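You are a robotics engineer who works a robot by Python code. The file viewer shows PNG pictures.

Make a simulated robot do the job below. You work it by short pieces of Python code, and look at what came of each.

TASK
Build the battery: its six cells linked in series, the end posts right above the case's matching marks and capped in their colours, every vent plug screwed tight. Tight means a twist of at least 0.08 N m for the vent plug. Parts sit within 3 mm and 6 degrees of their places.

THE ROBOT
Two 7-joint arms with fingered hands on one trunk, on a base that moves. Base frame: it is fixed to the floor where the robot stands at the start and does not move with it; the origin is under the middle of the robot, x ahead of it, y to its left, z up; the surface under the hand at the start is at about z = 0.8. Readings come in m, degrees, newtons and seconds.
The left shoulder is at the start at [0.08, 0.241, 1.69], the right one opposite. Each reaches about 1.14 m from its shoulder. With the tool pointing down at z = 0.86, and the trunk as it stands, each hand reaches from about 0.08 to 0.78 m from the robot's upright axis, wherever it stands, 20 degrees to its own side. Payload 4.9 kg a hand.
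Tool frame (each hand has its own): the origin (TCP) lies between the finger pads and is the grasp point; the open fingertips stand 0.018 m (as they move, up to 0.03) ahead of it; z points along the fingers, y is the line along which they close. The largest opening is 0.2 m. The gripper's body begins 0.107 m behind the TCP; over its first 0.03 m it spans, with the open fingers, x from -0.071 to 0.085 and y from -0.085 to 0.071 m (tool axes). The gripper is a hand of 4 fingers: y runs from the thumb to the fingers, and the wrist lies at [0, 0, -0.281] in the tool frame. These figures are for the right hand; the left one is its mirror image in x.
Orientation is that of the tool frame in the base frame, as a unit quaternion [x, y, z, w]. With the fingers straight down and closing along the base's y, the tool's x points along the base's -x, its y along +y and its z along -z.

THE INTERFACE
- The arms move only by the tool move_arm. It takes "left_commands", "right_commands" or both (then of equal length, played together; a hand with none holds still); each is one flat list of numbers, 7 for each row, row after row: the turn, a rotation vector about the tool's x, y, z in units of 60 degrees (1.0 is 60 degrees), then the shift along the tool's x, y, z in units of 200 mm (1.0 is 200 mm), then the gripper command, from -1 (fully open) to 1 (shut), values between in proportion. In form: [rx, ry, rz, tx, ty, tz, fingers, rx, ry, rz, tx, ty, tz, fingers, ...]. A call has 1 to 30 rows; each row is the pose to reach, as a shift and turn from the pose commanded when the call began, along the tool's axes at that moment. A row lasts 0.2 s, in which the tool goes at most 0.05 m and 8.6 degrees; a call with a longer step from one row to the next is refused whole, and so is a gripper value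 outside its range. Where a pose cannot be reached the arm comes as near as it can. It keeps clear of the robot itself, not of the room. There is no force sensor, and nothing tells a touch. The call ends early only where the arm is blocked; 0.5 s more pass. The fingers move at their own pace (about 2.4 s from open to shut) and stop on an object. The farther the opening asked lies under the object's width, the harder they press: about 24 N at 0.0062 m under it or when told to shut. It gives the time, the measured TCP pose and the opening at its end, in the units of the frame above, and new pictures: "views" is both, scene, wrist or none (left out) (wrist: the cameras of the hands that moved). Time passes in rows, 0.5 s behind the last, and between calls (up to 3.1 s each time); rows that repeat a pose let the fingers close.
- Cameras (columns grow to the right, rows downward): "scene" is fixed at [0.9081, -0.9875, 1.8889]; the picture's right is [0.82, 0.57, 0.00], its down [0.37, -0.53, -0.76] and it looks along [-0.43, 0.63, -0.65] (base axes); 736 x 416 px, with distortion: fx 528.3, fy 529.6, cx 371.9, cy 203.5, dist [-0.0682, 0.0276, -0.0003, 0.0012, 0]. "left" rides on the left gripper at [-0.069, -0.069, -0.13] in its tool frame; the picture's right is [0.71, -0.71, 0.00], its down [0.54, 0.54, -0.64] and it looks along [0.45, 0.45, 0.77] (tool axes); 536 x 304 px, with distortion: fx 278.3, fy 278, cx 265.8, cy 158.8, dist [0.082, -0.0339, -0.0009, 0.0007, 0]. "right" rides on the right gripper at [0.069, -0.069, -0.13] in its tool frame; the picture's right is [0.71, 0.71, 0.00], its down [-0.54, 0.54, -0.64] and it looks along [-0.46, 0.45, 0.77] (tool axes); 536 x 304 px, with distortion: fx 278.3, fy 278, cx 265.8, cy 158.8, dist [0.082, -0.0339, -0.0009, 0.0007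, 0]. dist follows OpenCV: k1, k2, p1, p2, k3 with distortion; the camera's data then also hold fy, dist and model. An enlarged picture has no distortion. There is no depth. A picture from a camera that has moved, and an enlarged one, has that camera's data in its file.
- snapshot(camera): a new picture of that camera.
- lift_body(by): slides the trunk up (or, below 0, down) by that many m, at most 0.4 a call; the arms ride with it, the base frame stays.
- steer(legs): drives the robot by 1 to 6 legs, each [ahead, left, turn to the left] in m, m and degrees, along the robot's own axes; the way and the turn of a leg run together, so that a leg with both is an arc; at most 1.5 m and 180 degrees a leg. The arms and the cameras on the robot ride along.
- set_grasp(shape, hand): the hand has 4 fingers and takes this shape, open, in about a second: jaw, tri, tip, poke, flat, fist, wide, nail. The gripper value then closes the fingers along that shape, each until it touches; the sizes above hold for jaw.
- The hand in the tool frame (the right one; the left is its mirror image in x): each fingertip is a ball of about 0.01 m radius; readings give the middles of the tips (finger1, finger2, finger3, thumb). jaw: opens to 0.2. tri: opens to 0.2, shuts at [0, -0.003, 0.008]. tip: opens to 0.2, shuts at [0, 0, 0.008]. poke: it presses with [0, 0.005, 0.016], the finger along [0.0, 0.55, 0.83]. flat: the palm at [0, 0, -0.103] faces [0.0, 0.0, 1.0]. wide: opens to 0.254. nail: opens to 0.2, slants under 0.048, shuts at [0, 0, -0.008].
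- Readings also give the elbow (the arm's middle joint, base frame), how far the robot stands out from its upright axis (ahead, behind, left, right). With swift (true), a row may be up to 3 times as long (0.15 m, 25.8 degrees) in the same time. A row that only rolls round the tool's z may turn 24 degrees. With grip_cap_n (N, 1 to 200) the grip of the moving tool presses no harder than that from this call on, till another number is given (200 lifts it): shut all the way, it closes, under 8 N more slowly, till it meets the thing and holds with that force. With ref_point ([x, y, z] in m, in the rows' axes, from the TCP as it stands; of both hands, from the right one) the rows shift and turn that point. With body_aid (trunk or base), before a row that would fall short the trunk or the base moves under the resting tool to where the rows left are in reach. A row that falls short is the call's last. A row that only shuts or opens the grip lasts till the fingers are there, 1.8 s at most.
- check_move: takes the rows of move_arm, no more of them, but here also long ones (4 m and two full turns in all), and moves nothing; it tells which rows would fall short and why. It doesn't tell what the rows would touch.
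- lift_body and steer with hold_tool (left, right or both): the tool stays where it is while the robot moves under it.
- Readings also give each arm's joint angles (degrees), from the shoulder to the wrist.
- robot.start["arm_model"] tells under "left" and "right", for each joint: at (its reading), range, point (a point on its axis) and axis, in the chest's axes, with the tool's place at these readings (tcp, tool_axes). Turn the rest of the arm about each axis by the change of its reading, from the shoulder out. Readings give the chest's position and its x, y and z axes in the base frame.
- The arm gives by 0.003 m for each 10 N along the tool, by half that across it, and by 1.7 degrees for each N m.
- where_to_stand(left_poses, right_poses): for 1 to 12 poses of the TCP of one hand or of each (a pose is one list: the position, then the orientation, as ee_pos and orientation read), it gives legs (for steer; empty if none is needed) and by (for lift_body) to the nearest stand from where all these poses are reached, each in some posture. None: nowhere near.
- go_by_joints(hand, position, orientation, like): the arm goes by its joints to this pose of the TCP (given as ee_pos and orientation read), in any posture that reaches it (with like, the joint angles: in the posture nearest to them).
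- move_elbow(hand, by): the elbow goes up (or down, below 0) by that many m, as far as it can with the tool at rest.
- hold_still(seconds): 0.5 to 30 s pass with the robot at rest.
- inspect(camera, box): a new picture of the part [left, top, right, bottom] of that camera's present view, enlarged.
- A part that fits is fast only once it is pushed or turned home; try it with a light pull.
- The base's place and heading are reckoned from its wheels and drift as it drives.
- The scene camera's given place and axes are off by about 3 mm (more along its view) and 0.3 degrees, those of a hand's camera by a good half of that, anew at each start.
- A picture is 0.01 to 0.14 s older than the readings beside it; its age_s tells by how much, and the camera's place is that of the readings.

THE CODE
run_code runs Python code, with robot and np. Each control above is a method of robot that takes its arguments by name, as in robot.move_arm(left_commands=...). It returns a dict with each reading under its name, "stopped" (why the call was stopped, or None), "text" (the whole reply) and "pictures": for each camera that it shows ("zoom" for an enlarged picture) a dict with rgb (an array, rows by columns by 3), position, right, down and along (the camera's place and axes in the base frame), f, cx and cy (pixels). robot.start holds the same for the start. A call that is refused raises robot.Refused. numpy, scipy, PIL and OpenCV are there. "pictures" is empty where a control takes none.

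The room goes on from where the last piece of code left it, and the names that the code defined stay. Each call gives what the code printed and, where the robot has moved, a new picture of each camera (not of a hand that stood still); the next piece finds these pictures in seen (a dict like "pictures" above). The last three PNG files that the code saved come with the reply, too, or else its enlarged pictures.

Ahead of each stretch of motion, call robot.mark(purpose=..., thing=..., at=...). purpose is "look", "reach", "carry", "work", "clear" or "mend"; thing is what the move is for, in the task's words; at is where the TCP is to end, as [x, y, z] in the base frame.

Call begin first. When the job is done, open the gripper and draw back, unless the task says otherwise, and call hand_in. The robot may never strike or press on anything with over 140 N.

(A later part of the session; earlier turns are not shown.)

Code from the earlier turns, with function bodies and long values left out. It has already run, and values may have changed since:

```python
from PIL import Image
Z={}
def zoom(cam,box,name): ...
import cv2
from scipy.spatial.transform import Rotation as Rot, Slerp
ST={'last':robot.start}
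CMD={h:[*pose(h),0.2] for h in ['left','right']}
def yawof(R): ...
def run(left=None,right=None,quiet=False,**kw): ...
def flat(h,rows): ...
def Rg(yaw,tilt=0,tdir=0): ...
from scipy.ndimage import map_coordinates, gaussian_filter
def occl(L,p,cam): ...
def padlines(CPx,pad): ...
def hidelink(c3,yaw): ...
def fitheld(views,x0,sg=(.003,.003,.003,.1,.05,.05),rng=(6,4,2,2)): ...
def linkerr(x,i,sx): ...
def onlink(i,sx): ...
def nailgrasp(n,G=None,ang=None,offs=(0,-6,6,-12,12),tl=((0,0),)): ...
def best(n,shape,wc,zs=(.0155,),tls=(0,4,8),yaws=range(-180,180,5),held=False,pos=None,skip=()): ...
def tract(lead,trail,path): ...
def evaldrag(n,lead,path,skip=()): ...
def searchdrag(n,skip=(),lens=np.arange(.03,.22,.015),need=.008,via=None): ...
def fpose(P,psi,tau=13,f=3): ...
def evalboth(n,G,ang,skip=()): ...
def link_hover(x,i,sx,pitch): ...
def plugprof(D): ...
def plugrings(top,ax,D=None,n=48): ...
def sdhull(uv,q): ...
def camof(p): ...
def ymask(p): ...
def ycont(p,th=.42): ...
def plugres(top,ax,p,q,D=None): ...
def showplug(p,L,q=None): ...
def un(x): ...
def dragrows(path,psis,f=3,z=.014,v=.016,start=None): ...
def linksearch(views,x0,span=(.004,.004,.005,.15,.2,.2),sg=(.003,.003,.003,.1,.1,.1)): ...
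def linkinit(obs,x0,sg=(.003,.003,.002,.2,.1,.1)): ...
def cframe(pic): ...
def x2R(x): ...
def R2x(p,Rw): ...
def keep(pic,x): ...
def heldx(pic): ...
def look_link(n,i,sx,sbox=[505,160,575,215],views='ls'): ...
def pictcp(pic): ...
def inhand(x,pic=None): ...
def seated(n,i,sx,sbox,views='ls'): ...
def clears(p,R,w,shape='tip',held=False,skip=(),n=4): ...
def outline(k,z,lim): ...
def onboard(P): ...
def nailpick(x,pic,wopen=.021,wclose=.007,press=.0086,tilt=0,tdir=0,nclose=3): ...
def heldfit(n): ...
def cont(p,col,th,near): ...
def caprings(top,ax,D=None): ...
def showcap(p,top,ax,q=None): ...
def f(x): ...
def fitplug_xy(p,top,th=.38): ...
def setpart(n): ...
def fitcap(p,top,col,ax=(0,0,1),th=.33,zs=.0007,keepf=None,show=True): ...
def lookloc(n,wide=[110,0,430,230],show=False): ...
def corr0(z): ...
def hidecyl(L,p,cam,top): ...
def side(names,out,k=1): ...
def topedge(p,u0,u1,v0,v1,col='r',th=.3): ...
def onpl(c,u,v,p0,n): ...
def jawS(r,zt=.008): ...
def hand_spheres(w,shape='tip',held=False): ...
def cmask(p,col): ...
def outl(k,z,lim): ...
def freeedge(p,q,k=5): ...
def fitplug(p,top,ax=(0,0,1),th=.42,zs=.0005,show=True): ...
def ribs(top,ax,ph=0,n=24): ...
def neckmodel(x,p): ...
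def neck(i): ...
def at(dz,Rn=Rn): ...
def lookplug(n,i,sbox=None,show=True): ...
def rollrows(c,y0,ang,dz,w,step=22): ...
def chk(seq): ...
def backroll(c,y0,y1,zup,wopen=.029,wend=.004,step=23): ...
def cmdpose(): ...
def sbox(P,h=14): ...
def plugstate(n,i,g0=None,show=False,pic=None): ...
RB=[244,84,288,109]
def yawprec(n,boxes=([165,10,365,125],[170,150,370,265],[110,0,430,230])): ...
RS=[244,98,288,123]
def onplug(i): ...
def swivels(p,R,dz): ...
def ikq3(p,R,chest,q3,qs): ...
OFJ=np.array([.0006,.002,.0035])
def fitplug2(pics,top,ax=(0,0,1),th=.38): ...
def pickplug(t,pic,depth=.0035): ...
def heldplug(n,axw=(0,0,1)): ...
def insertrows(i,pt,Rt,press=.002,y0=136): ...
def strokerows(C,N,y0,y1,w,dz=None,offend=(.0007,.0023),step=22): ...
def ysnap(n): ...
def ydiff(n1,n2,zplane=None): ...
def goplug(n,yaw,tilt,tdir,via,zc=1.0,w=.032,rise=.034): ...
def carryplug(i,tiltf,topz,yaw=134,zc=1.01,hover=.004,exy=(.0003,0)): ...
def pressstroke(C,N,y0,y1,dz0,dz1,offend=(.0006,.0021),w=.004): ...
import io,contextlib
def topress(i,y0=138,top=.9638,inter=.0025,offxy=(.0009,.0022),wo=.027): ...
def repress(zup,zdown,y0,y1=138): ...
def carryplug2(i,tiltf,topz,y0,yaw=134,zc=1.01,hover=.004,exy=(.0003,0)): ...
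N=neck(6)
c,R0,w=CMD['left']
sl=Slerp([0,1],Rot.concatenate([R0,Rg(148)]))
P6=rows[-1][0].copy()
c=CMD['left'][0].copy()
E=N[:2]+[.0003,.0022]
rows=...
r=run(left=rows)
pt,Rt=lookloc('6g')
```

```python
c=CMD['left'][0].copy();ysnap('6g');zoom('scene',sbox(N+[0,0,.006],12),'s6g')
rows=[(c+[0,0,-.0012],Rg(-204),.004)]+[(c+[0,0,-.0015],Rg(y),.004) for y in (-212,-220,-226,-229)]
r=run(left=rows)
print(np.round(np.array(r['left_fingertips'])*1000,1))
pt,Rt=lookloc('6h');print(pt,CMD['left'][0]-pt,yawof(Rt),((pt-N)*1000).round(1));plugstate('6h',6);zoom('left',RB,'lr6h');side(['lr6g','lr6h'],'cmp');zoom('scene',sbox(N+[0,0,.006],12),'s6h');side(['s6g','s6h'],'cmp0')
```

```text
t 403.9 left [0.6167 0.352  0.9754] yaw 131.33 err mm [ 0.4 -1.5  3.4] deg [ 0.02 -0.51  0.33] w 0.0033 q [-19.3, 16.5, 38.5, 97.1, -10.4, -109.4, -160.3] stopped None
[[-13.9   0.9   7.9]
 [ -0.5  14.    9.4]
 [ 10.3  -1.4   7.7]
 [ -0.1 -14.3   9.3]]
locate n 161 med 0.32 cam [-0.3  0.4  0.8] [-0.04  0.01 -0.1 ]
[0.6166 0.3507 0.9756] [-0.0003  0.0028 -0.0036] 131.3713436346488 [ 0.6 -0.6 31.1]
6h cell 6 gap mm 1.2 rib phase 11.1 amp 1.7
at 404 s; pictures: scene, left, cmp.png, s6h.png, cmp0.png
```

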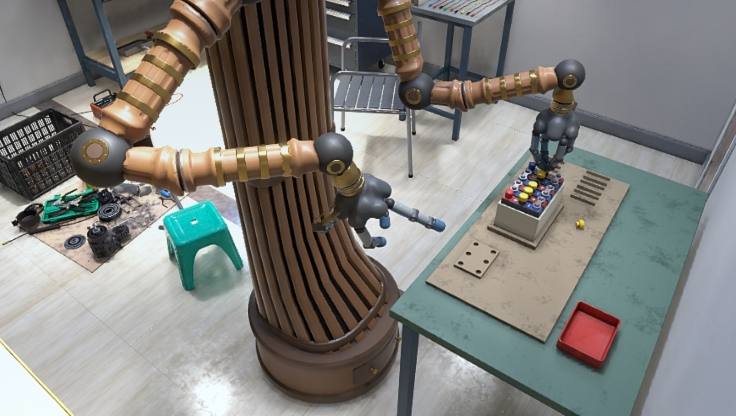

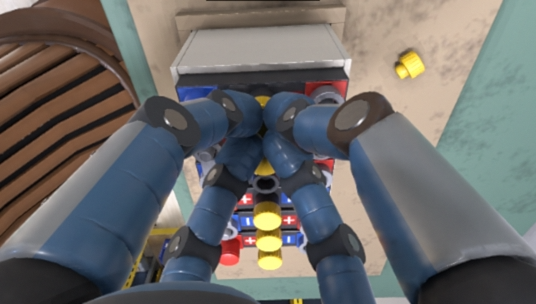

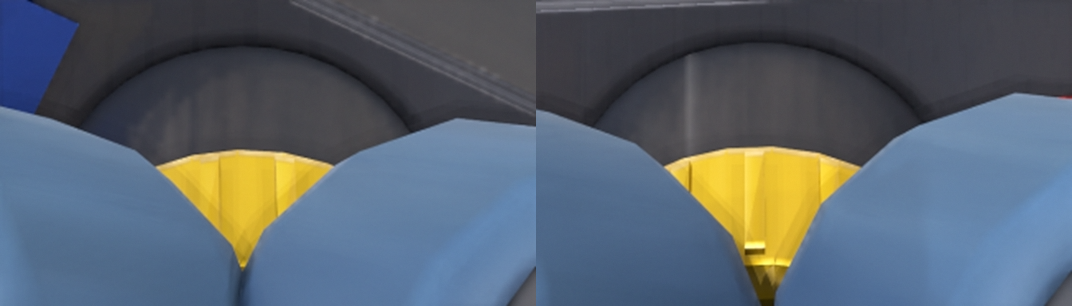

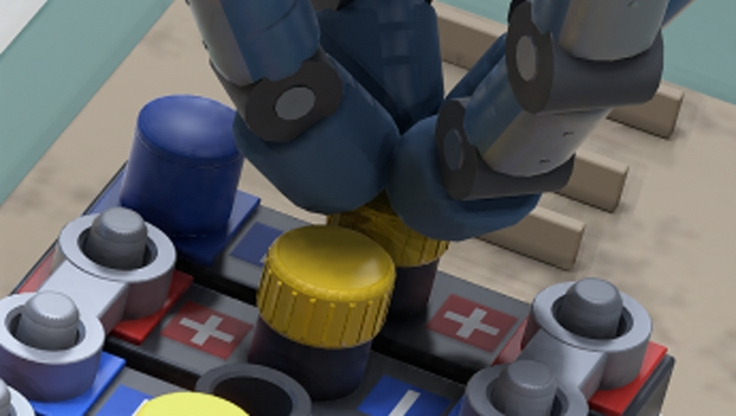

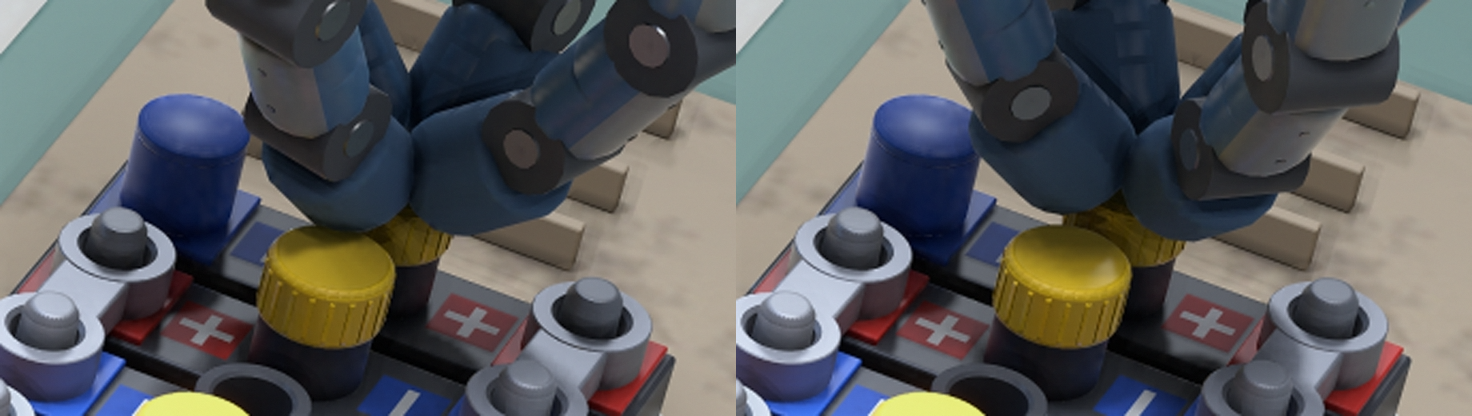

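```python
c=CMD['left'][0].copy()
r=run(left=[(c,Rg(-234),.004),(c,Rg(-238),.004)])
print(np.round(np.array(r['left_fingertips'])*1000,1))
zoom('left',RB,'lr6i');side(['lr6h','lr6i'],'cmp');zoom('scene',sbox(N+[0,0,.006],12),'s6i');ysnap('6i')
L=[]
for n in ('sp6f','s6g','s6h','s6i'): L.append(cv2.resize(np.ascontiguousarray(Z[n]['rgb'][190:290,370:470]),None,fx=4,fy=4,interpolation=cv2.INTER_CUBIC))
Image.fromarray(np.concatenate(L,1)).save('cmp0.png');side(['lr6h','lr6i'],'cmp')
```

```text
t 404.8 left [0.6177 0.3521 0.9776] yaw 122.62 err mm [ 1.4 -1.4  5.6] deg [-0.02 -0.51  0.61] w 0.0035 q [-18.0, 16.0, 36.7, 97.4, -9.7, -109.4, -168.5] stopped None
[[-13.5  -1.5   8. ]
 [  0.3  14.    8.6]
 [ 11.2  -1.5   8. ]
 [ -0.1 -14.3   9.3]]
at 405 s; pictures: scene, left, yw6i_3.png, cmp0.png, cmp.png
```

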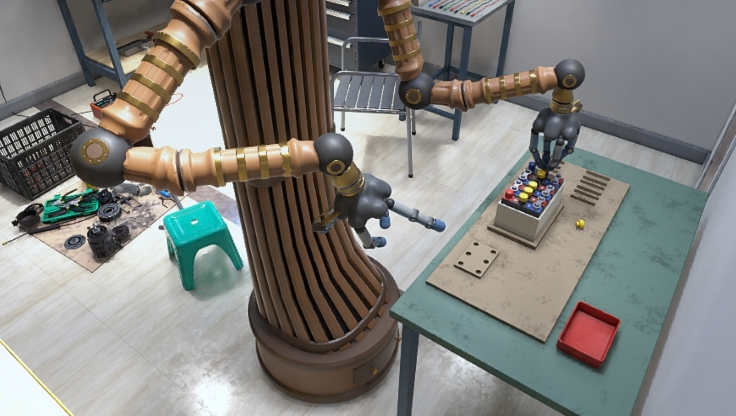

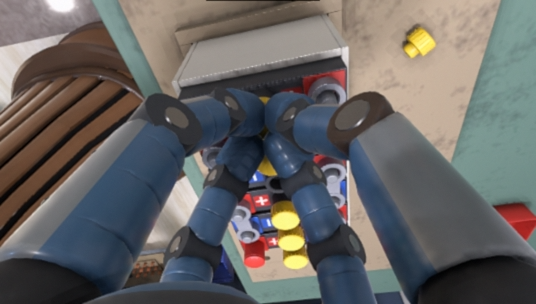

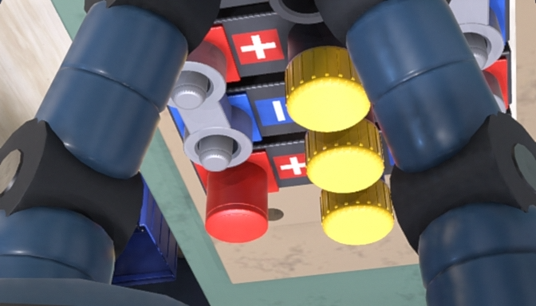

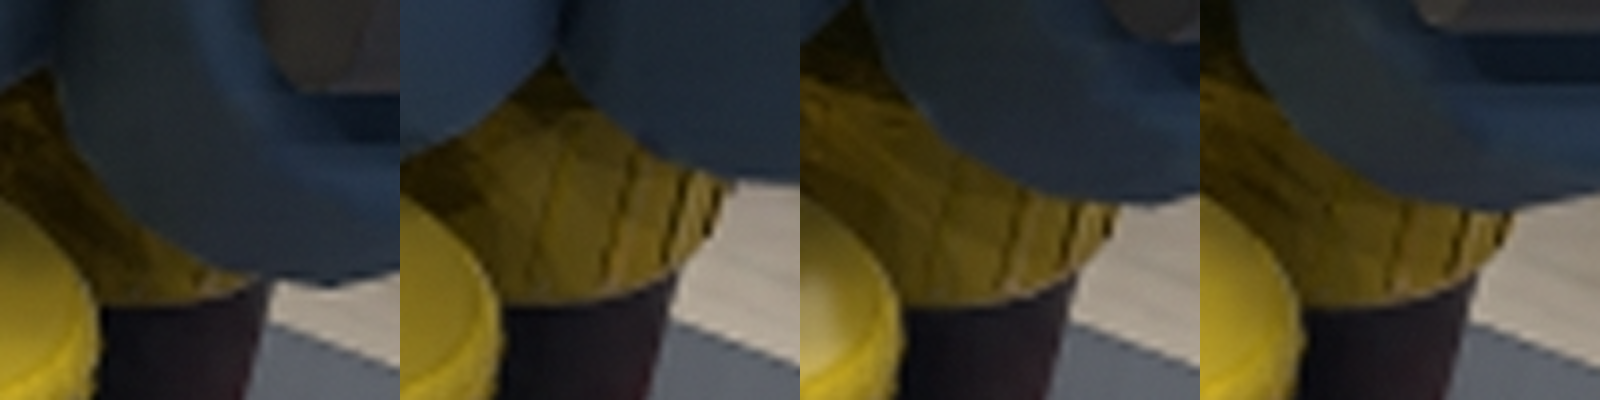

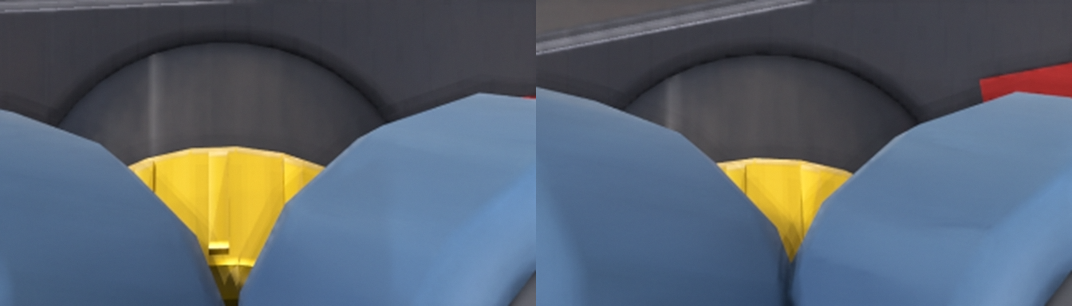

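```python
onplug(6);E=N[:2]+[.0005,.0022];zr=.9688+.0034
rows=[(np.r_[E,.977],Rg(-238),.004),(np.r_[E,.9805],Rg(-237),.010),(np.r_[E,.9805],Rg(-230),.020),(np.r_[E,.978],Rg(-224.5),.025),(np.r_[E,.974],Rg(-224.5),.025),(np.r_[E,zr],Rg(-224.5),.025)]
print([clears(p-OFJ,R_,w_,'jaw',False,['neck6'],n=2) for p,R_,w_ in rows[1:]],clears(np.r_[N[:2],.9685],Rg(-224.5),.017,'jaw',False,['neck6','plug6'],n=2))
robot.mark(purpose='reach',thing='vent plug of cell 6',at=[float(v) for v in rows[-1][0]])
r=run(left=rows,grip_cap_n=14)
print(np.round(np.array(r['left_fingertips'])*1000,1))
pt,Rt=lookloc('6j');print(pt,CMD['left'][0]-pt,yawof(Rt),((pt-N)*1000).round(1));zoom('left',[225,85,305,165],'lp6');t6=fitplug('lp6',np.r_[N[:2],.9573],zs=.00005);zoom('scene',sbox(N+[0,0,.006],12),'s6j')
```

```text
[[(1.9, 'plug6', 'f3s2'), (5.1, 'plug5', 'f3s2')], [(3.9, 'plug6', 'f3s2'), (5.3, 'plug5', 'f3s2')], [(3.0, 'plug5', 'f2s2'), (3.6, 'plug6', 'f3s2')], [(0.6, 'plug5', 'f2s2'), (1.3, 'plug6', 'f3s2')], [(-0.1, 'plug5', 'f2s2'), (0.6, 'plug6', 'f3s2')]] [(0.2, 'plug5', 'f2s2'), (10.1, 'neck5', 'f2s2')]
t 407.2 left [0.6178 0.3512 0.9694] yaw 135.44 err mm [ 1.3 -2.3 -2.8] deg [ 0.11 -0.04 -0.06] w 0.0244 q [-19.1, 16.1, 38.0, 96.8, -10.4, -109.0, -155.9] stopped None
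[[-21.7   0.2   9.5]
 [  0.   21.6   7.3]
 [ 23.5   0.4   7.9]
 [ -0.3 -23.    8.1]]
locate n 190 med 0.27 cam [-0.8  0.  -0.3] [-0.05 -0.03  0.02]
[0.6165 0.3512 0.9696] [-0.      0.0023  0.0026] 135.33137771658406 [ 0.5 -0.1 25.1]
plug [0.6161 0.3508 0.9573] rel [ -1.3  -0.3 -12. ] tool [-0.6  1.2 12. ] pictcp-cmd [ 1.1 -1.2 -0.3] n 181 med 0.72
at 407 s; pictures: scene, left, lb6j.png, lp6.png, s6j.png
```

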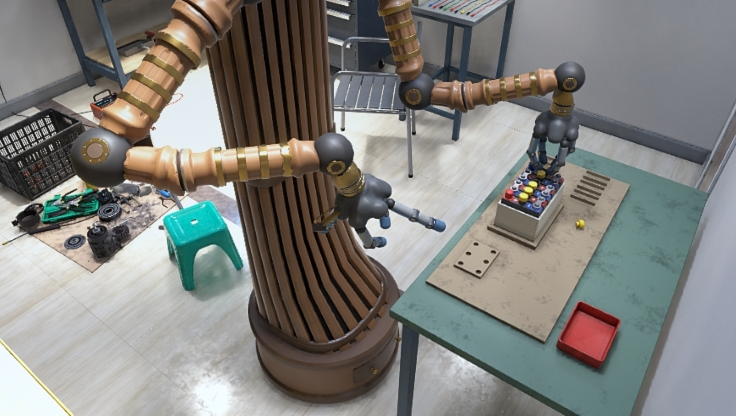

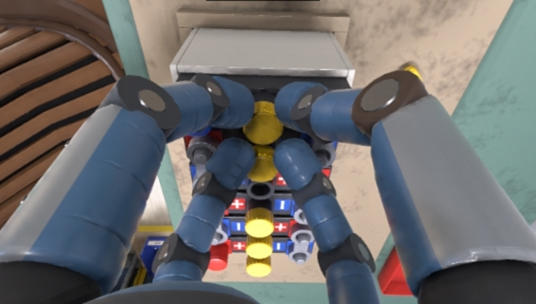

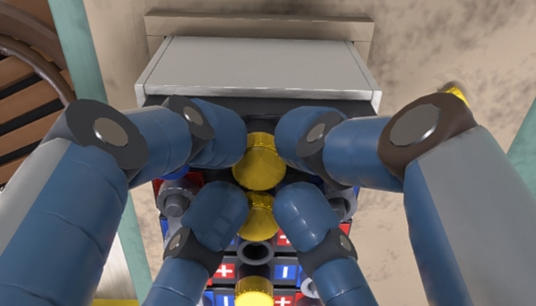

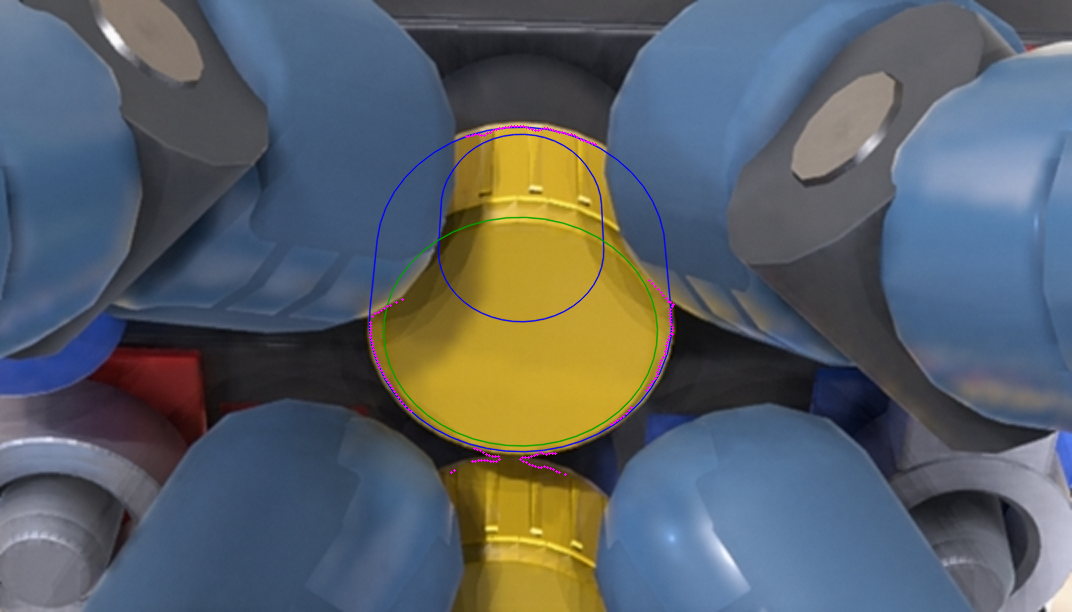

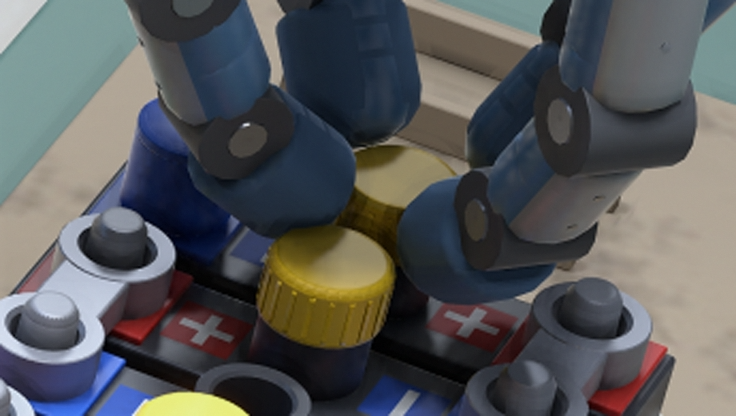

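```python
c,R,w=CMD['left'];T=c+[-.0012,0,-.001]
robot.mark(purpose='work',thing='vent plug of cell 6',at=[float(v) for v in T-[0,0,.002]])
r=run(left=[(T,R,.022),(T,R,.008),(T-[0,0,.002],R,.008)],grip_cap_n=14)
print(np.round(np.array(r['left_fingertips'])*1000,1));zoom('left',RS,'lr6k')
T=T-[0,0,.002]
r=run(left=[(T,Rg(y),.008) for y in (-229,-235,-239.5)])
print(np.round(np.array(r['left_fingertips'])*1000,1));zoom('left',RS,'lr6l');ysnap('6l');zoom('scene',sbox(N+[0,0,.006],12),'s6l');side(['lr6k','lr6l'],'cmp');side(['s6j','s6l'],'cmp0')
```

```text
t 408.4 left [0.6175 0.3527 0.969 ] yaw 135.48 err mm [ 2.2 -0.8 -0.2] deg [ 0.17 -0.19 -0.02] w 0.0175 q [-19.1, 15.9, 38.0, 96.8, -10.3, -108.8, -155.8] stopped None
[[-17.7  -0.3   7.6]
 [  0.6  18.5   6.9]
 [ 17.8  -0.5   7.3]
 [ -0.1 -17.5   8. ]]
t 409.4 left [0.6174 0.3526 0.9692] yaw 120.77 err mm [ 2.1 -0.9  0. ] deg [ 0.36 -0.07  0.27] w 0.0177 q [-16.9, 15.4, 34.9, 96.8, -9.4, -108.9, -169.5] stopped None
[[-16.4   3.1   8. ]
 [  1.6  16.8   6.8]
 [ 17.6  -0.4   8.8]
 [ -0.6 -17.3   7.6]]
at 409 s; pictures: scene, left, s6l.png, cmp.png, cmp0.png
```

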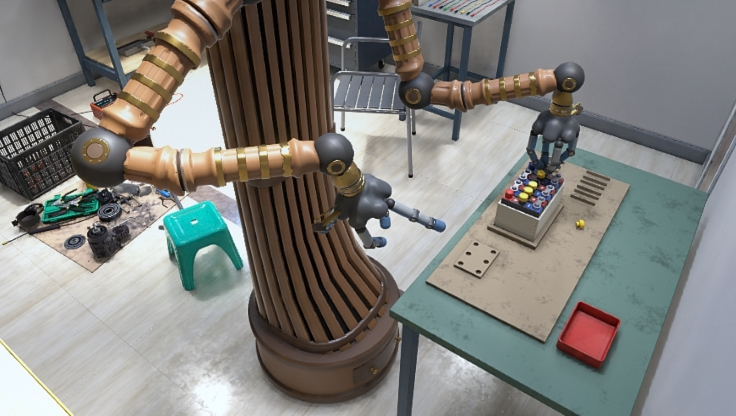

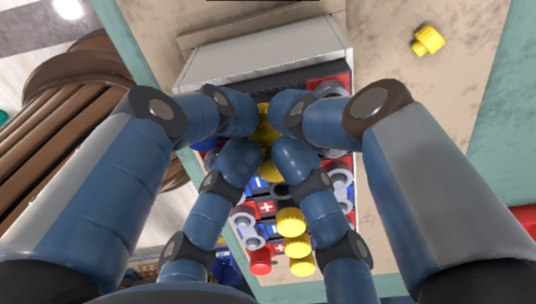

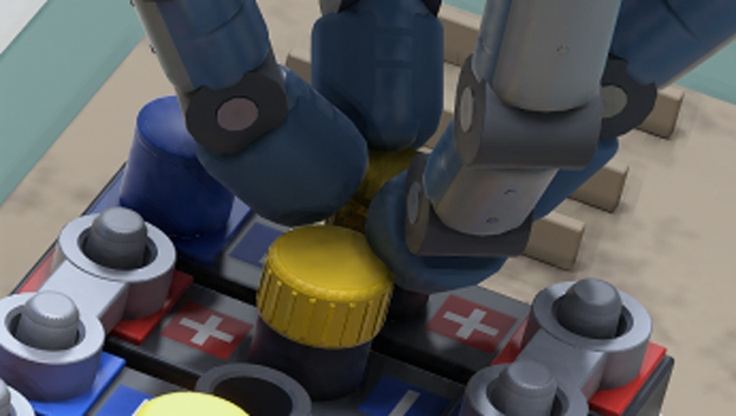

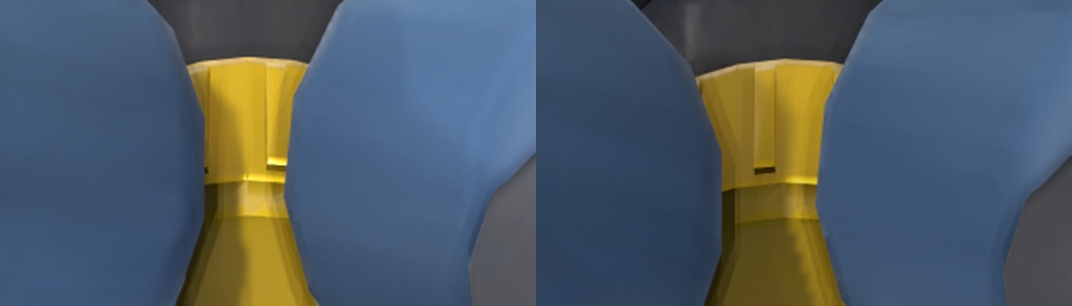

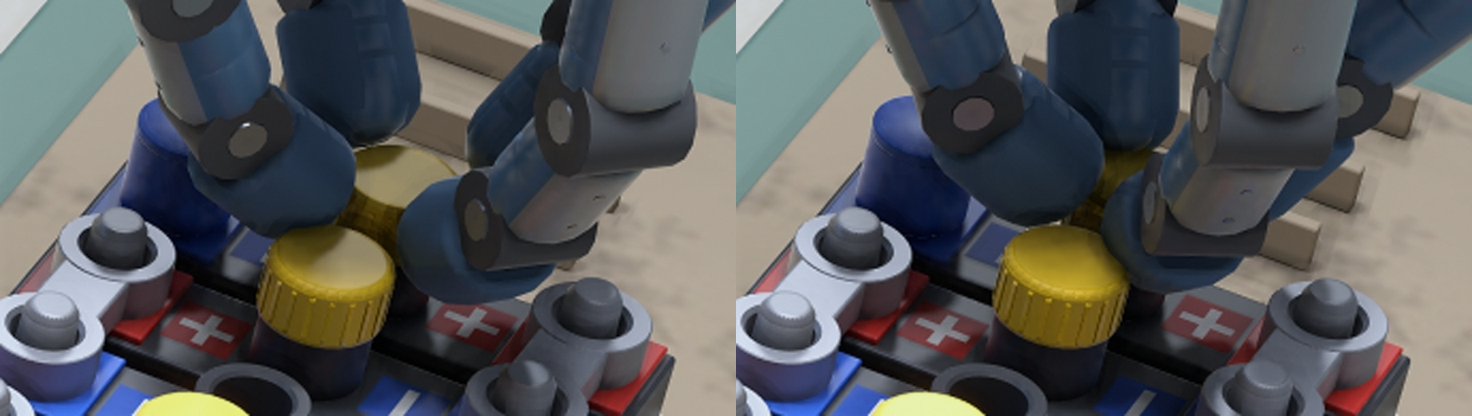

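```python
c,R,w=CMD['left']
r=run(left=[(c,R,.021)])
print(np.round(np.array(r['left_fingertips'])*1000,1))
ysnap('6m');ydiff('6l','6m');zoom('left',RS,'lr6m');zoom('scene',sbox(N+[0,0,.006],12),'s6m');side(['lr6l','lr6m'],'cmp');side(['s6l','s6m'],'cmp0')
```

```text
t 410.1 left [0.6173 0.3526 0.9689] yaw 120.67 err mm [ 2.  -0.9 -0.3] deg [ 0.36 -0.07  0.17] w 0.021 q [-16.9, 15.4, 34.9, 96.8, -9.4, -108.9, -169.6] stopped None
[[-18.2   2.1   6.9]
 [  1.7  19.4   7.1]
 [ 20.2  -2.2   8.3]
 [ -0.1 -18.1   8. ]]
n 56 rot deg [-0.028 -0.024 -0.118] shift mm [-0.15  0.04 -0.25] med 0.17 -> twist N m 0.069
at 410 s; pictures: scene, left, s6m.png, cmp.png, cmp0.png
```

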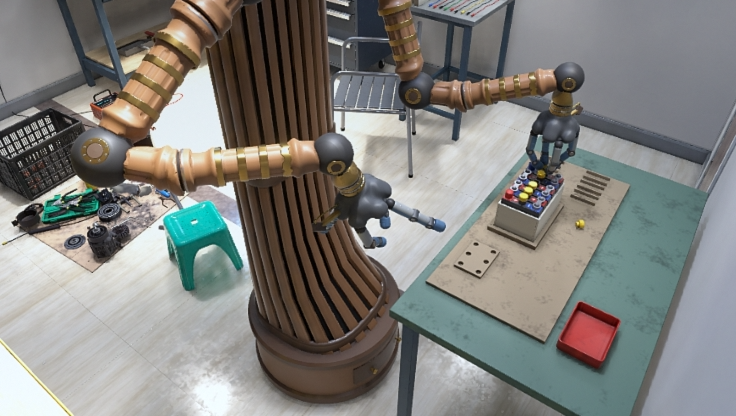

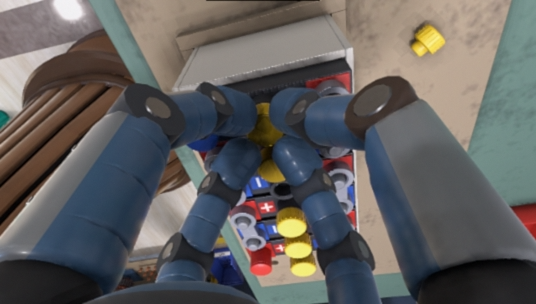

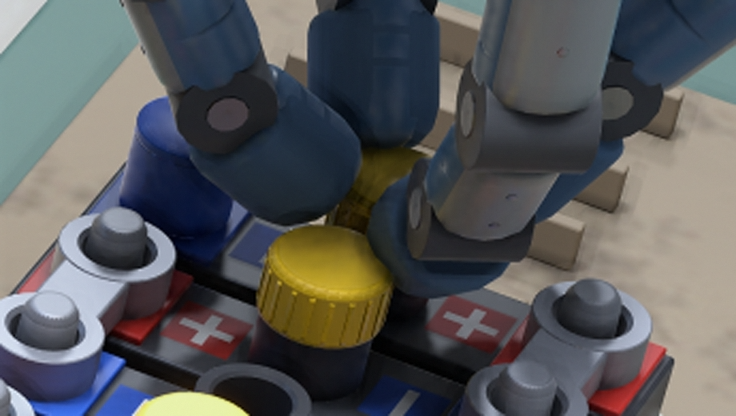

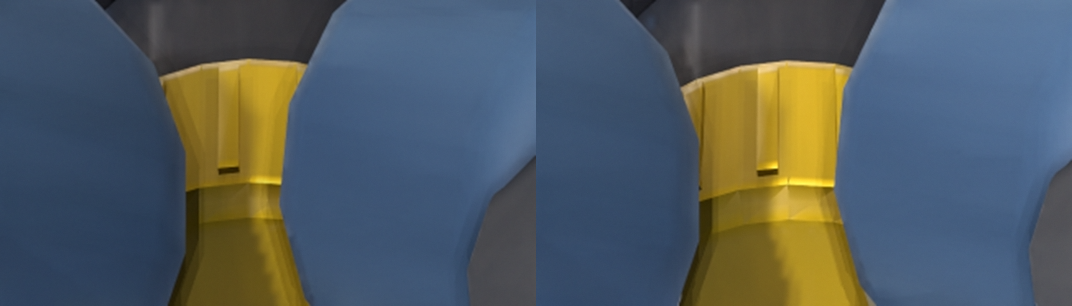

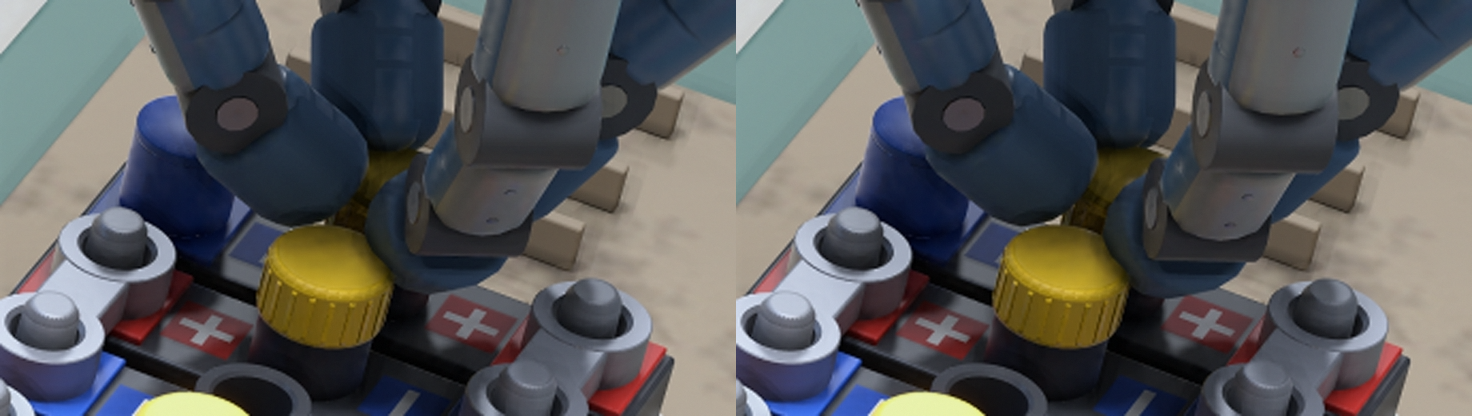

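```python
c,R,w=CMD['left'];c=c.copy();E=c[:2]+[.0006,.0003]
rows=[(np.r_[E,c[2]+.003],R,.026),(np.r_[E,c[2]+.005],Rg(-238),.026),(np.r_[E,c[2]+.005],Rg(-230),.026),(np.r_[E,c[2]+.004],Rg(-222.5),.026),(np.r_[E,c[2]+.003],Rg(-222.5),.026)]
r=run(left=rows,grip_cap_n=18)
print(np.round(np.array(r['left_fingertips'])*1000,1));zoom('left',RS,'lr6n');zoom('scene',sbox(N+[0,0,.006],12),'s6n')
T=np.r_[E,c[2]+.0025]
r=run(left=[(T,Rg(-222.5),.022),(T,Rg(-222.5),.006),(T-[0,0,.003],Rg(-222.5),.006)],grip_cap_n=18)
print(np.round(np.array(r['left_fingertips'])*1000,1));zoom('left',RS,'lr6o')
T=T-[0,0,.003]
r=run(left=[(T,Rg(y),.006) for y in (-227,-235,-241)])
print(np.round(np.array(r['left_fingertips'])*1000,1));zoom('left',RS,'lr6p');ysnap('6p');zoom('scene',sbox(N+[0,0,.006],12),'s6p');side(['lr6n','lr6o','lr6p'],'cmp');side(['s6n','s6p'],'cmp0')
```

```text
t 411.5 left [0.617  0.3529 0.9691] yaw 137.55 err mm [ 1.1 -0.9 -3.1] deg [ 0.17 -0.19  0.05] w 0.0259 q [-20.1, 16.0, 39.3, 96.9, -10.6, -108.7, -154.0] stopped None
[[-23.2   0.4   7.1]
 [ -0.2  22.5   7.8]
 [ 22.8  -0.3   8.2]
 [ -0.2 -24.    8.9]]
t 412.8 left [0.6176 0.3529 0.9695] yaw 137.55 err mm [ 1.7 -0.9  0.8] deg [ 0.24 -0.34  0.05] w 0.015 q [-20.1, 16.1, 39.2, 96.8, -10.6, -108.6, -154.0] stopped None
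[[-17.6   0.2   8.7]
 [ -0.4  16.8   7.7]
 [ 18.3   0.    7.8]
 [  0.3 -16.5   7.9]]
t 413.8 left [0.6163 0.3539 0.9696] yaw 119.23 err mm [0.4 0.1 0.9] deg [ 0.22 -0.53  0.23] w 0.0142 q [-17.1, 15.4, 35.5, 96.9, -9.3, -108.7, -171.2] stopped None
[[-15.    1.7   7.9]
 [  3.3  17.    6.6]
 [ 17.9  -2.1   8.3]
 [  0.  -16.3   8.2]]
at 414 s; pictures: scene, left, s6p.png, cmp.png, cmp0.png
```

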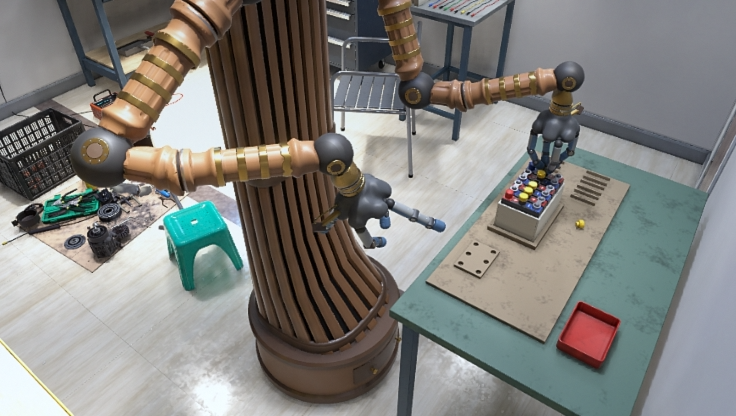

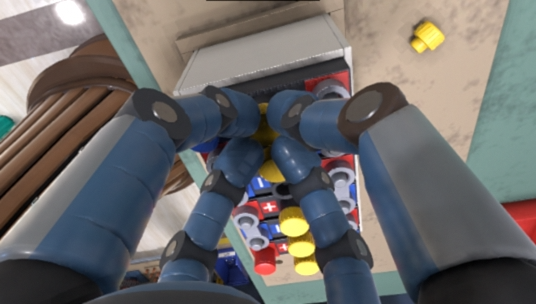

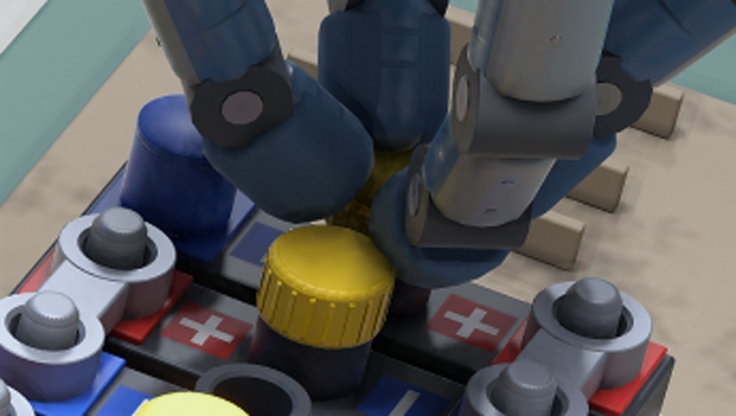

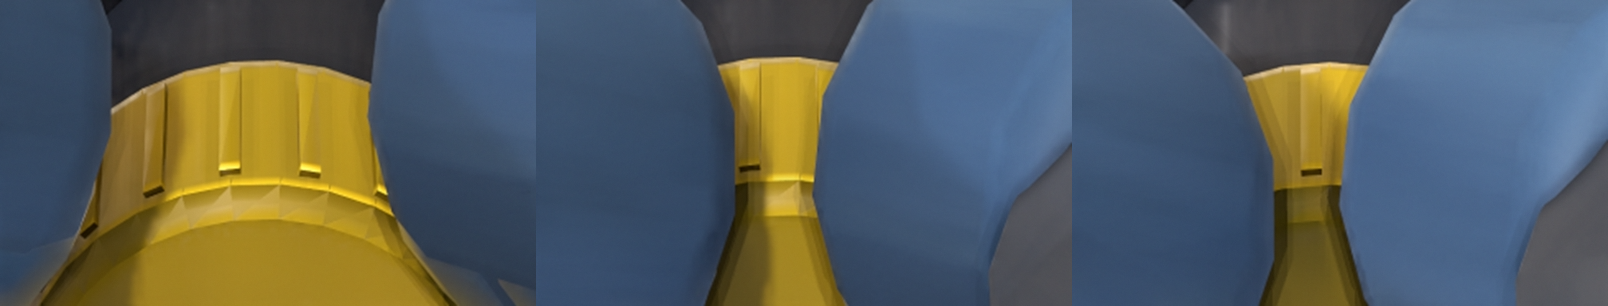

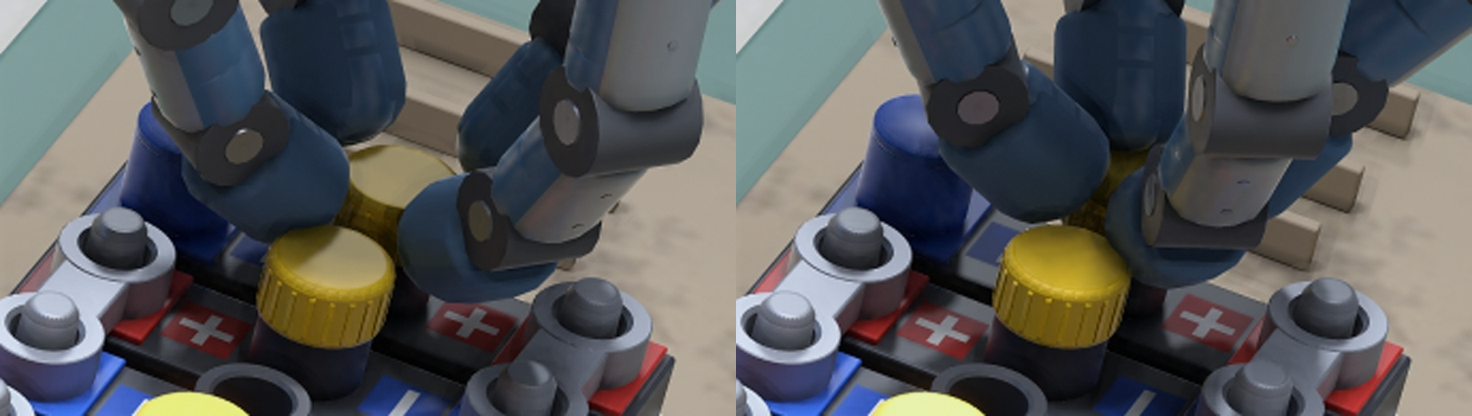

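```python
c,R,w=CMD['left'];c=c.copy()
r=run(left=[(c+[0,0,.002],R,.024),(c+[0,0,.005],R,.026),(c+[0,0,.005],R,.026)])
print(np.round(np.array(r['left_fingertips'])*1000,1))
ysnap('6q');ydiff('6p','6q');zoom('left',RS,'lr6q');zoom('left',[225,85,305,165],'lp6q');side(['lr6n','lr6q'],'cmp');side(['lp6','lp6q'],'cmp0',2)
```

```text
t 414.9 left [0.6172 0.3547 0.9714] yaw 119.17 err mm [ 1.3  0.9 -2.3] deg [ 0.24 -0.27  0.17] w 0.0245 q [-16.9, 15.5, 35.4, 97.0, -9.4, -109.1, -171.4] stopped None
[[-21.6   2.3   7.8]
 [  2.5  22.9   8.4]
 [ 23.5  -1.8   8.4]
 [ -0.3 -22.8   7.4]]
n 60 rot deg [-0.045  0.2   -0.176] shift mm [-0.01  0.7   1.43] med 0.38 -> twist N m 0.104
at 415 s; pictures: scene, left, lr6q.png, lp6q.png, cmp.png
```

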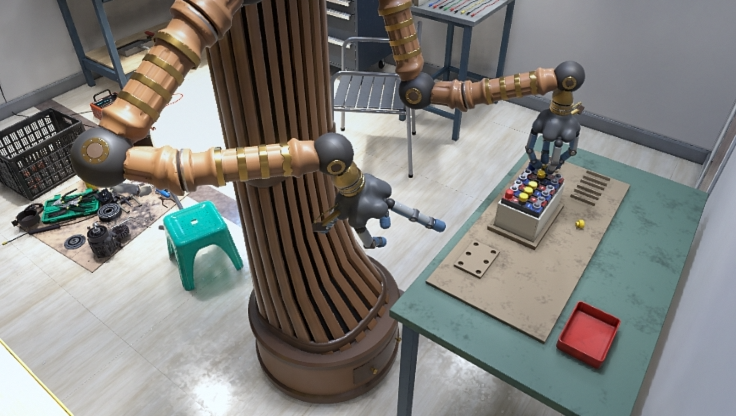

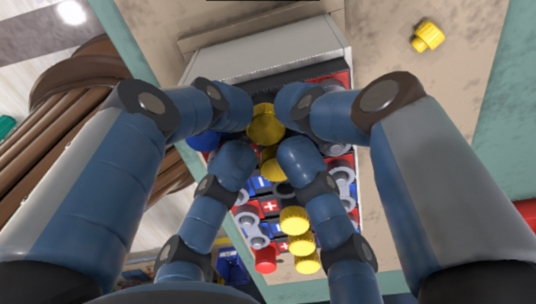

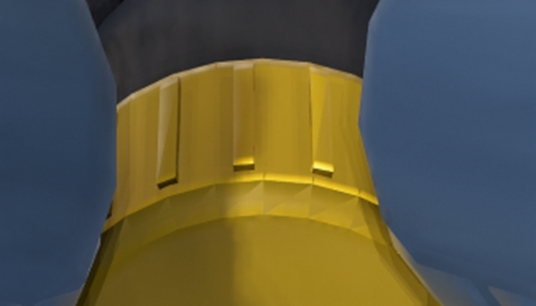

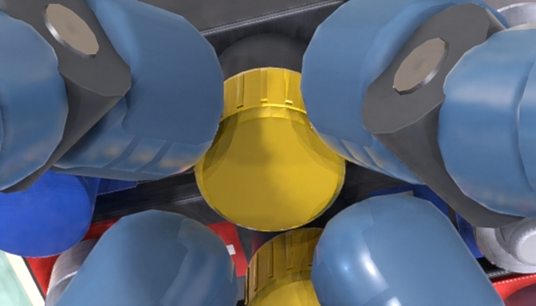

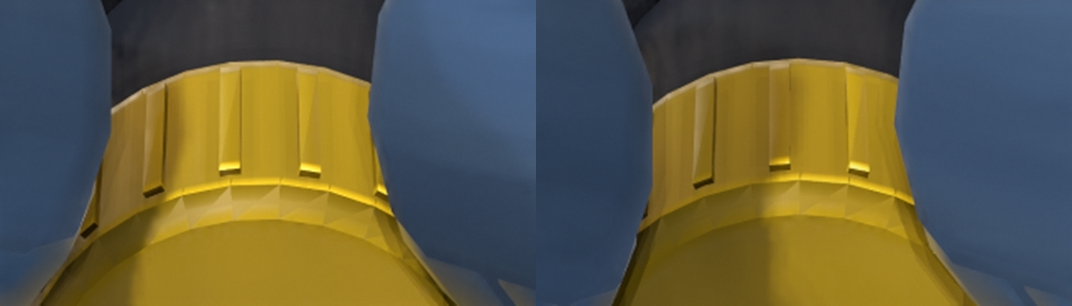

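```python
zoom('left',[250,100,280,117],'lr6r')
def enh(im,k=3):
    g=im.astype(np.float32);g=g[...,0]+g[...,1];g=np.log(g+20);g=gaussian_filter(g,.6)-gaussian_filter(g,7);return cv2.resize((128+g*900).clip(0,255).astype(np.uint8),None,fx=k,fy=k,interpolation=cv2.INTER_CUBIC)
Image.fromarray(np.concatenate([enh(Z[n]['rgb'][40:250,100:400],4) for n in ('lr6n','lr6q')],0)).save('cmp.png')
for n in ('lr6n','lr6q'): print(Z[n]['rgb'].shape,Z[n]['f'])
print(ST['last']["left joints allow a turn about the tool's z of"])
```

```text
(306, 536, 3) 3398.3
(306, 536, 3) 3398.3
[0.0, -360.0]
at 415 s; pictures: lr6r.png, cmp.png
```

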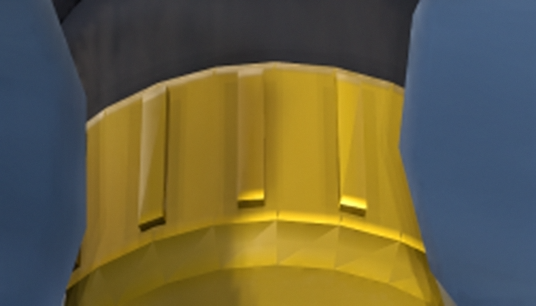

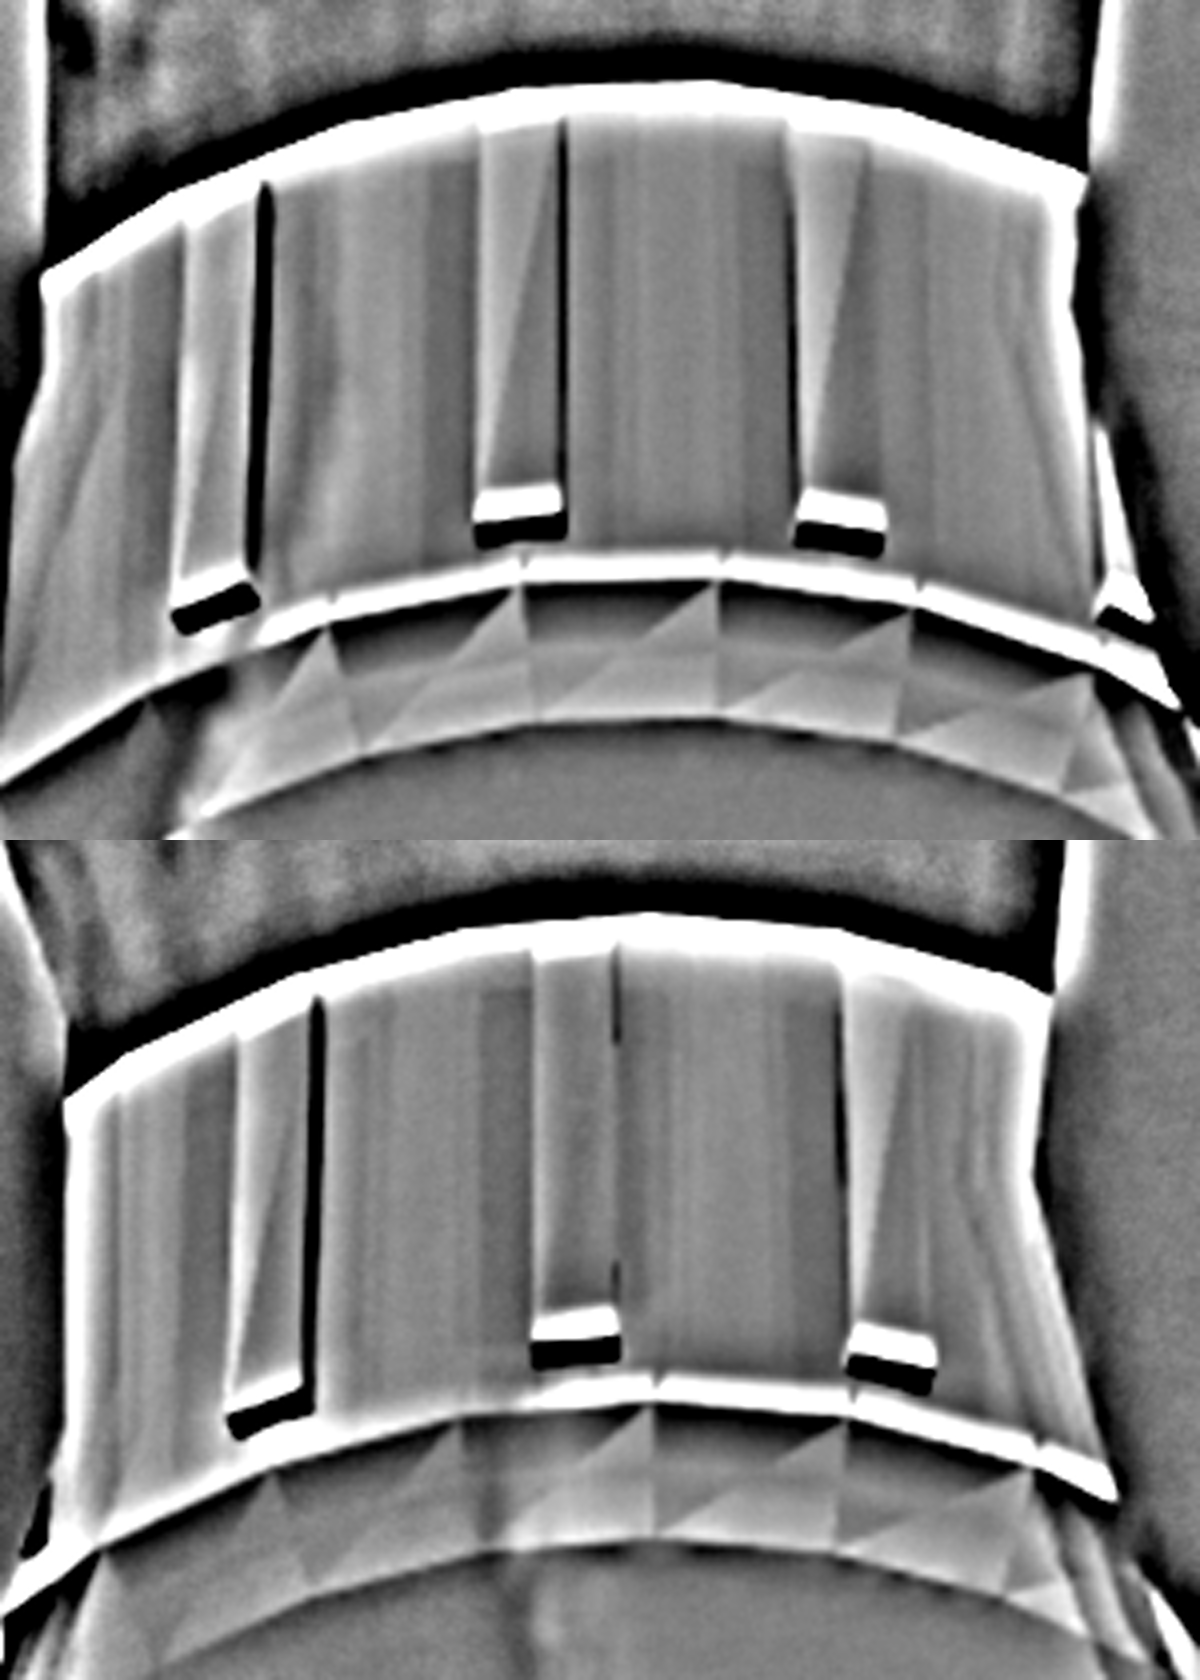

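```python
for a,b,d in (('6i','6q',-3),('6i','6m',-1.5),('6i','6l',-1.5),('6l','6p',-1.5),('6m','6q',-1.5),('6l','6q',-1.5),('5v','5w',0)):
    with contextlib.redirect_stdout(io.StringIO()) as f: x=ydiff(a,b)
    print(a,b,'extra yaw',round(np.degrees(x[2])-d,3),f.getvalue().strip()[:110])
for ns,out in ((('lr1d','lr1e'),'cmp'),):
    Image.fromarray(np.concatenate([enh(Z[n]['rgb'][120:306,80:400],3) for n in ('lr1e','lr2f')],0)).save('cmp.png')
```

```text
6i 6q extra yaw 0.911 n 45 rot deg [-1.954 -0.557 -2.089] shift mm [-2.7   8.43 -4.08] med 6.33 -> twist N m 1.229
6i 6m extra yaw 0.216 n 46 rot deg [ 0.471 -0.394 -1.284] shift mm [-3.05 -1.66 -8.5 ] med 3.07 -> twist N m 0.755
6i 6l extra yaw -0.413 n 48 rot deg [ 0.237  0.687 -1.913] shift mm [-0.43  0.64 -6.72] med 0.95 -> twist N m 1.125
6l 6p extra yaw 0.054 n 51 rot deg [-0.16  -0.288 -1.446] shift mm [0.11 1.2  0.76] med 0.34 -> twist N m 0.85
6m 6q extra yaw 0.027 n 59 rot deg [-0.252 -0.07  -1.473] shift mm [0.21 1.97 2.39] med 0.33 -> twist N m 0.867
6l 6q extra yaw -0.104 n 50 rot deg [-0.288 -0.097 -1.604] shift mm [0.06 2.1  2.2 ] med 0.42 -> twist N m 0.944
5v 5w extra yaw -0.502 n 68 rot deg [-0.005  0.095 -0.502] shift mm [-0.44 -0.49  1.4 ] med 0.39 -> twist N m 0.295
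at 415 s; pictures: cmp.png
```

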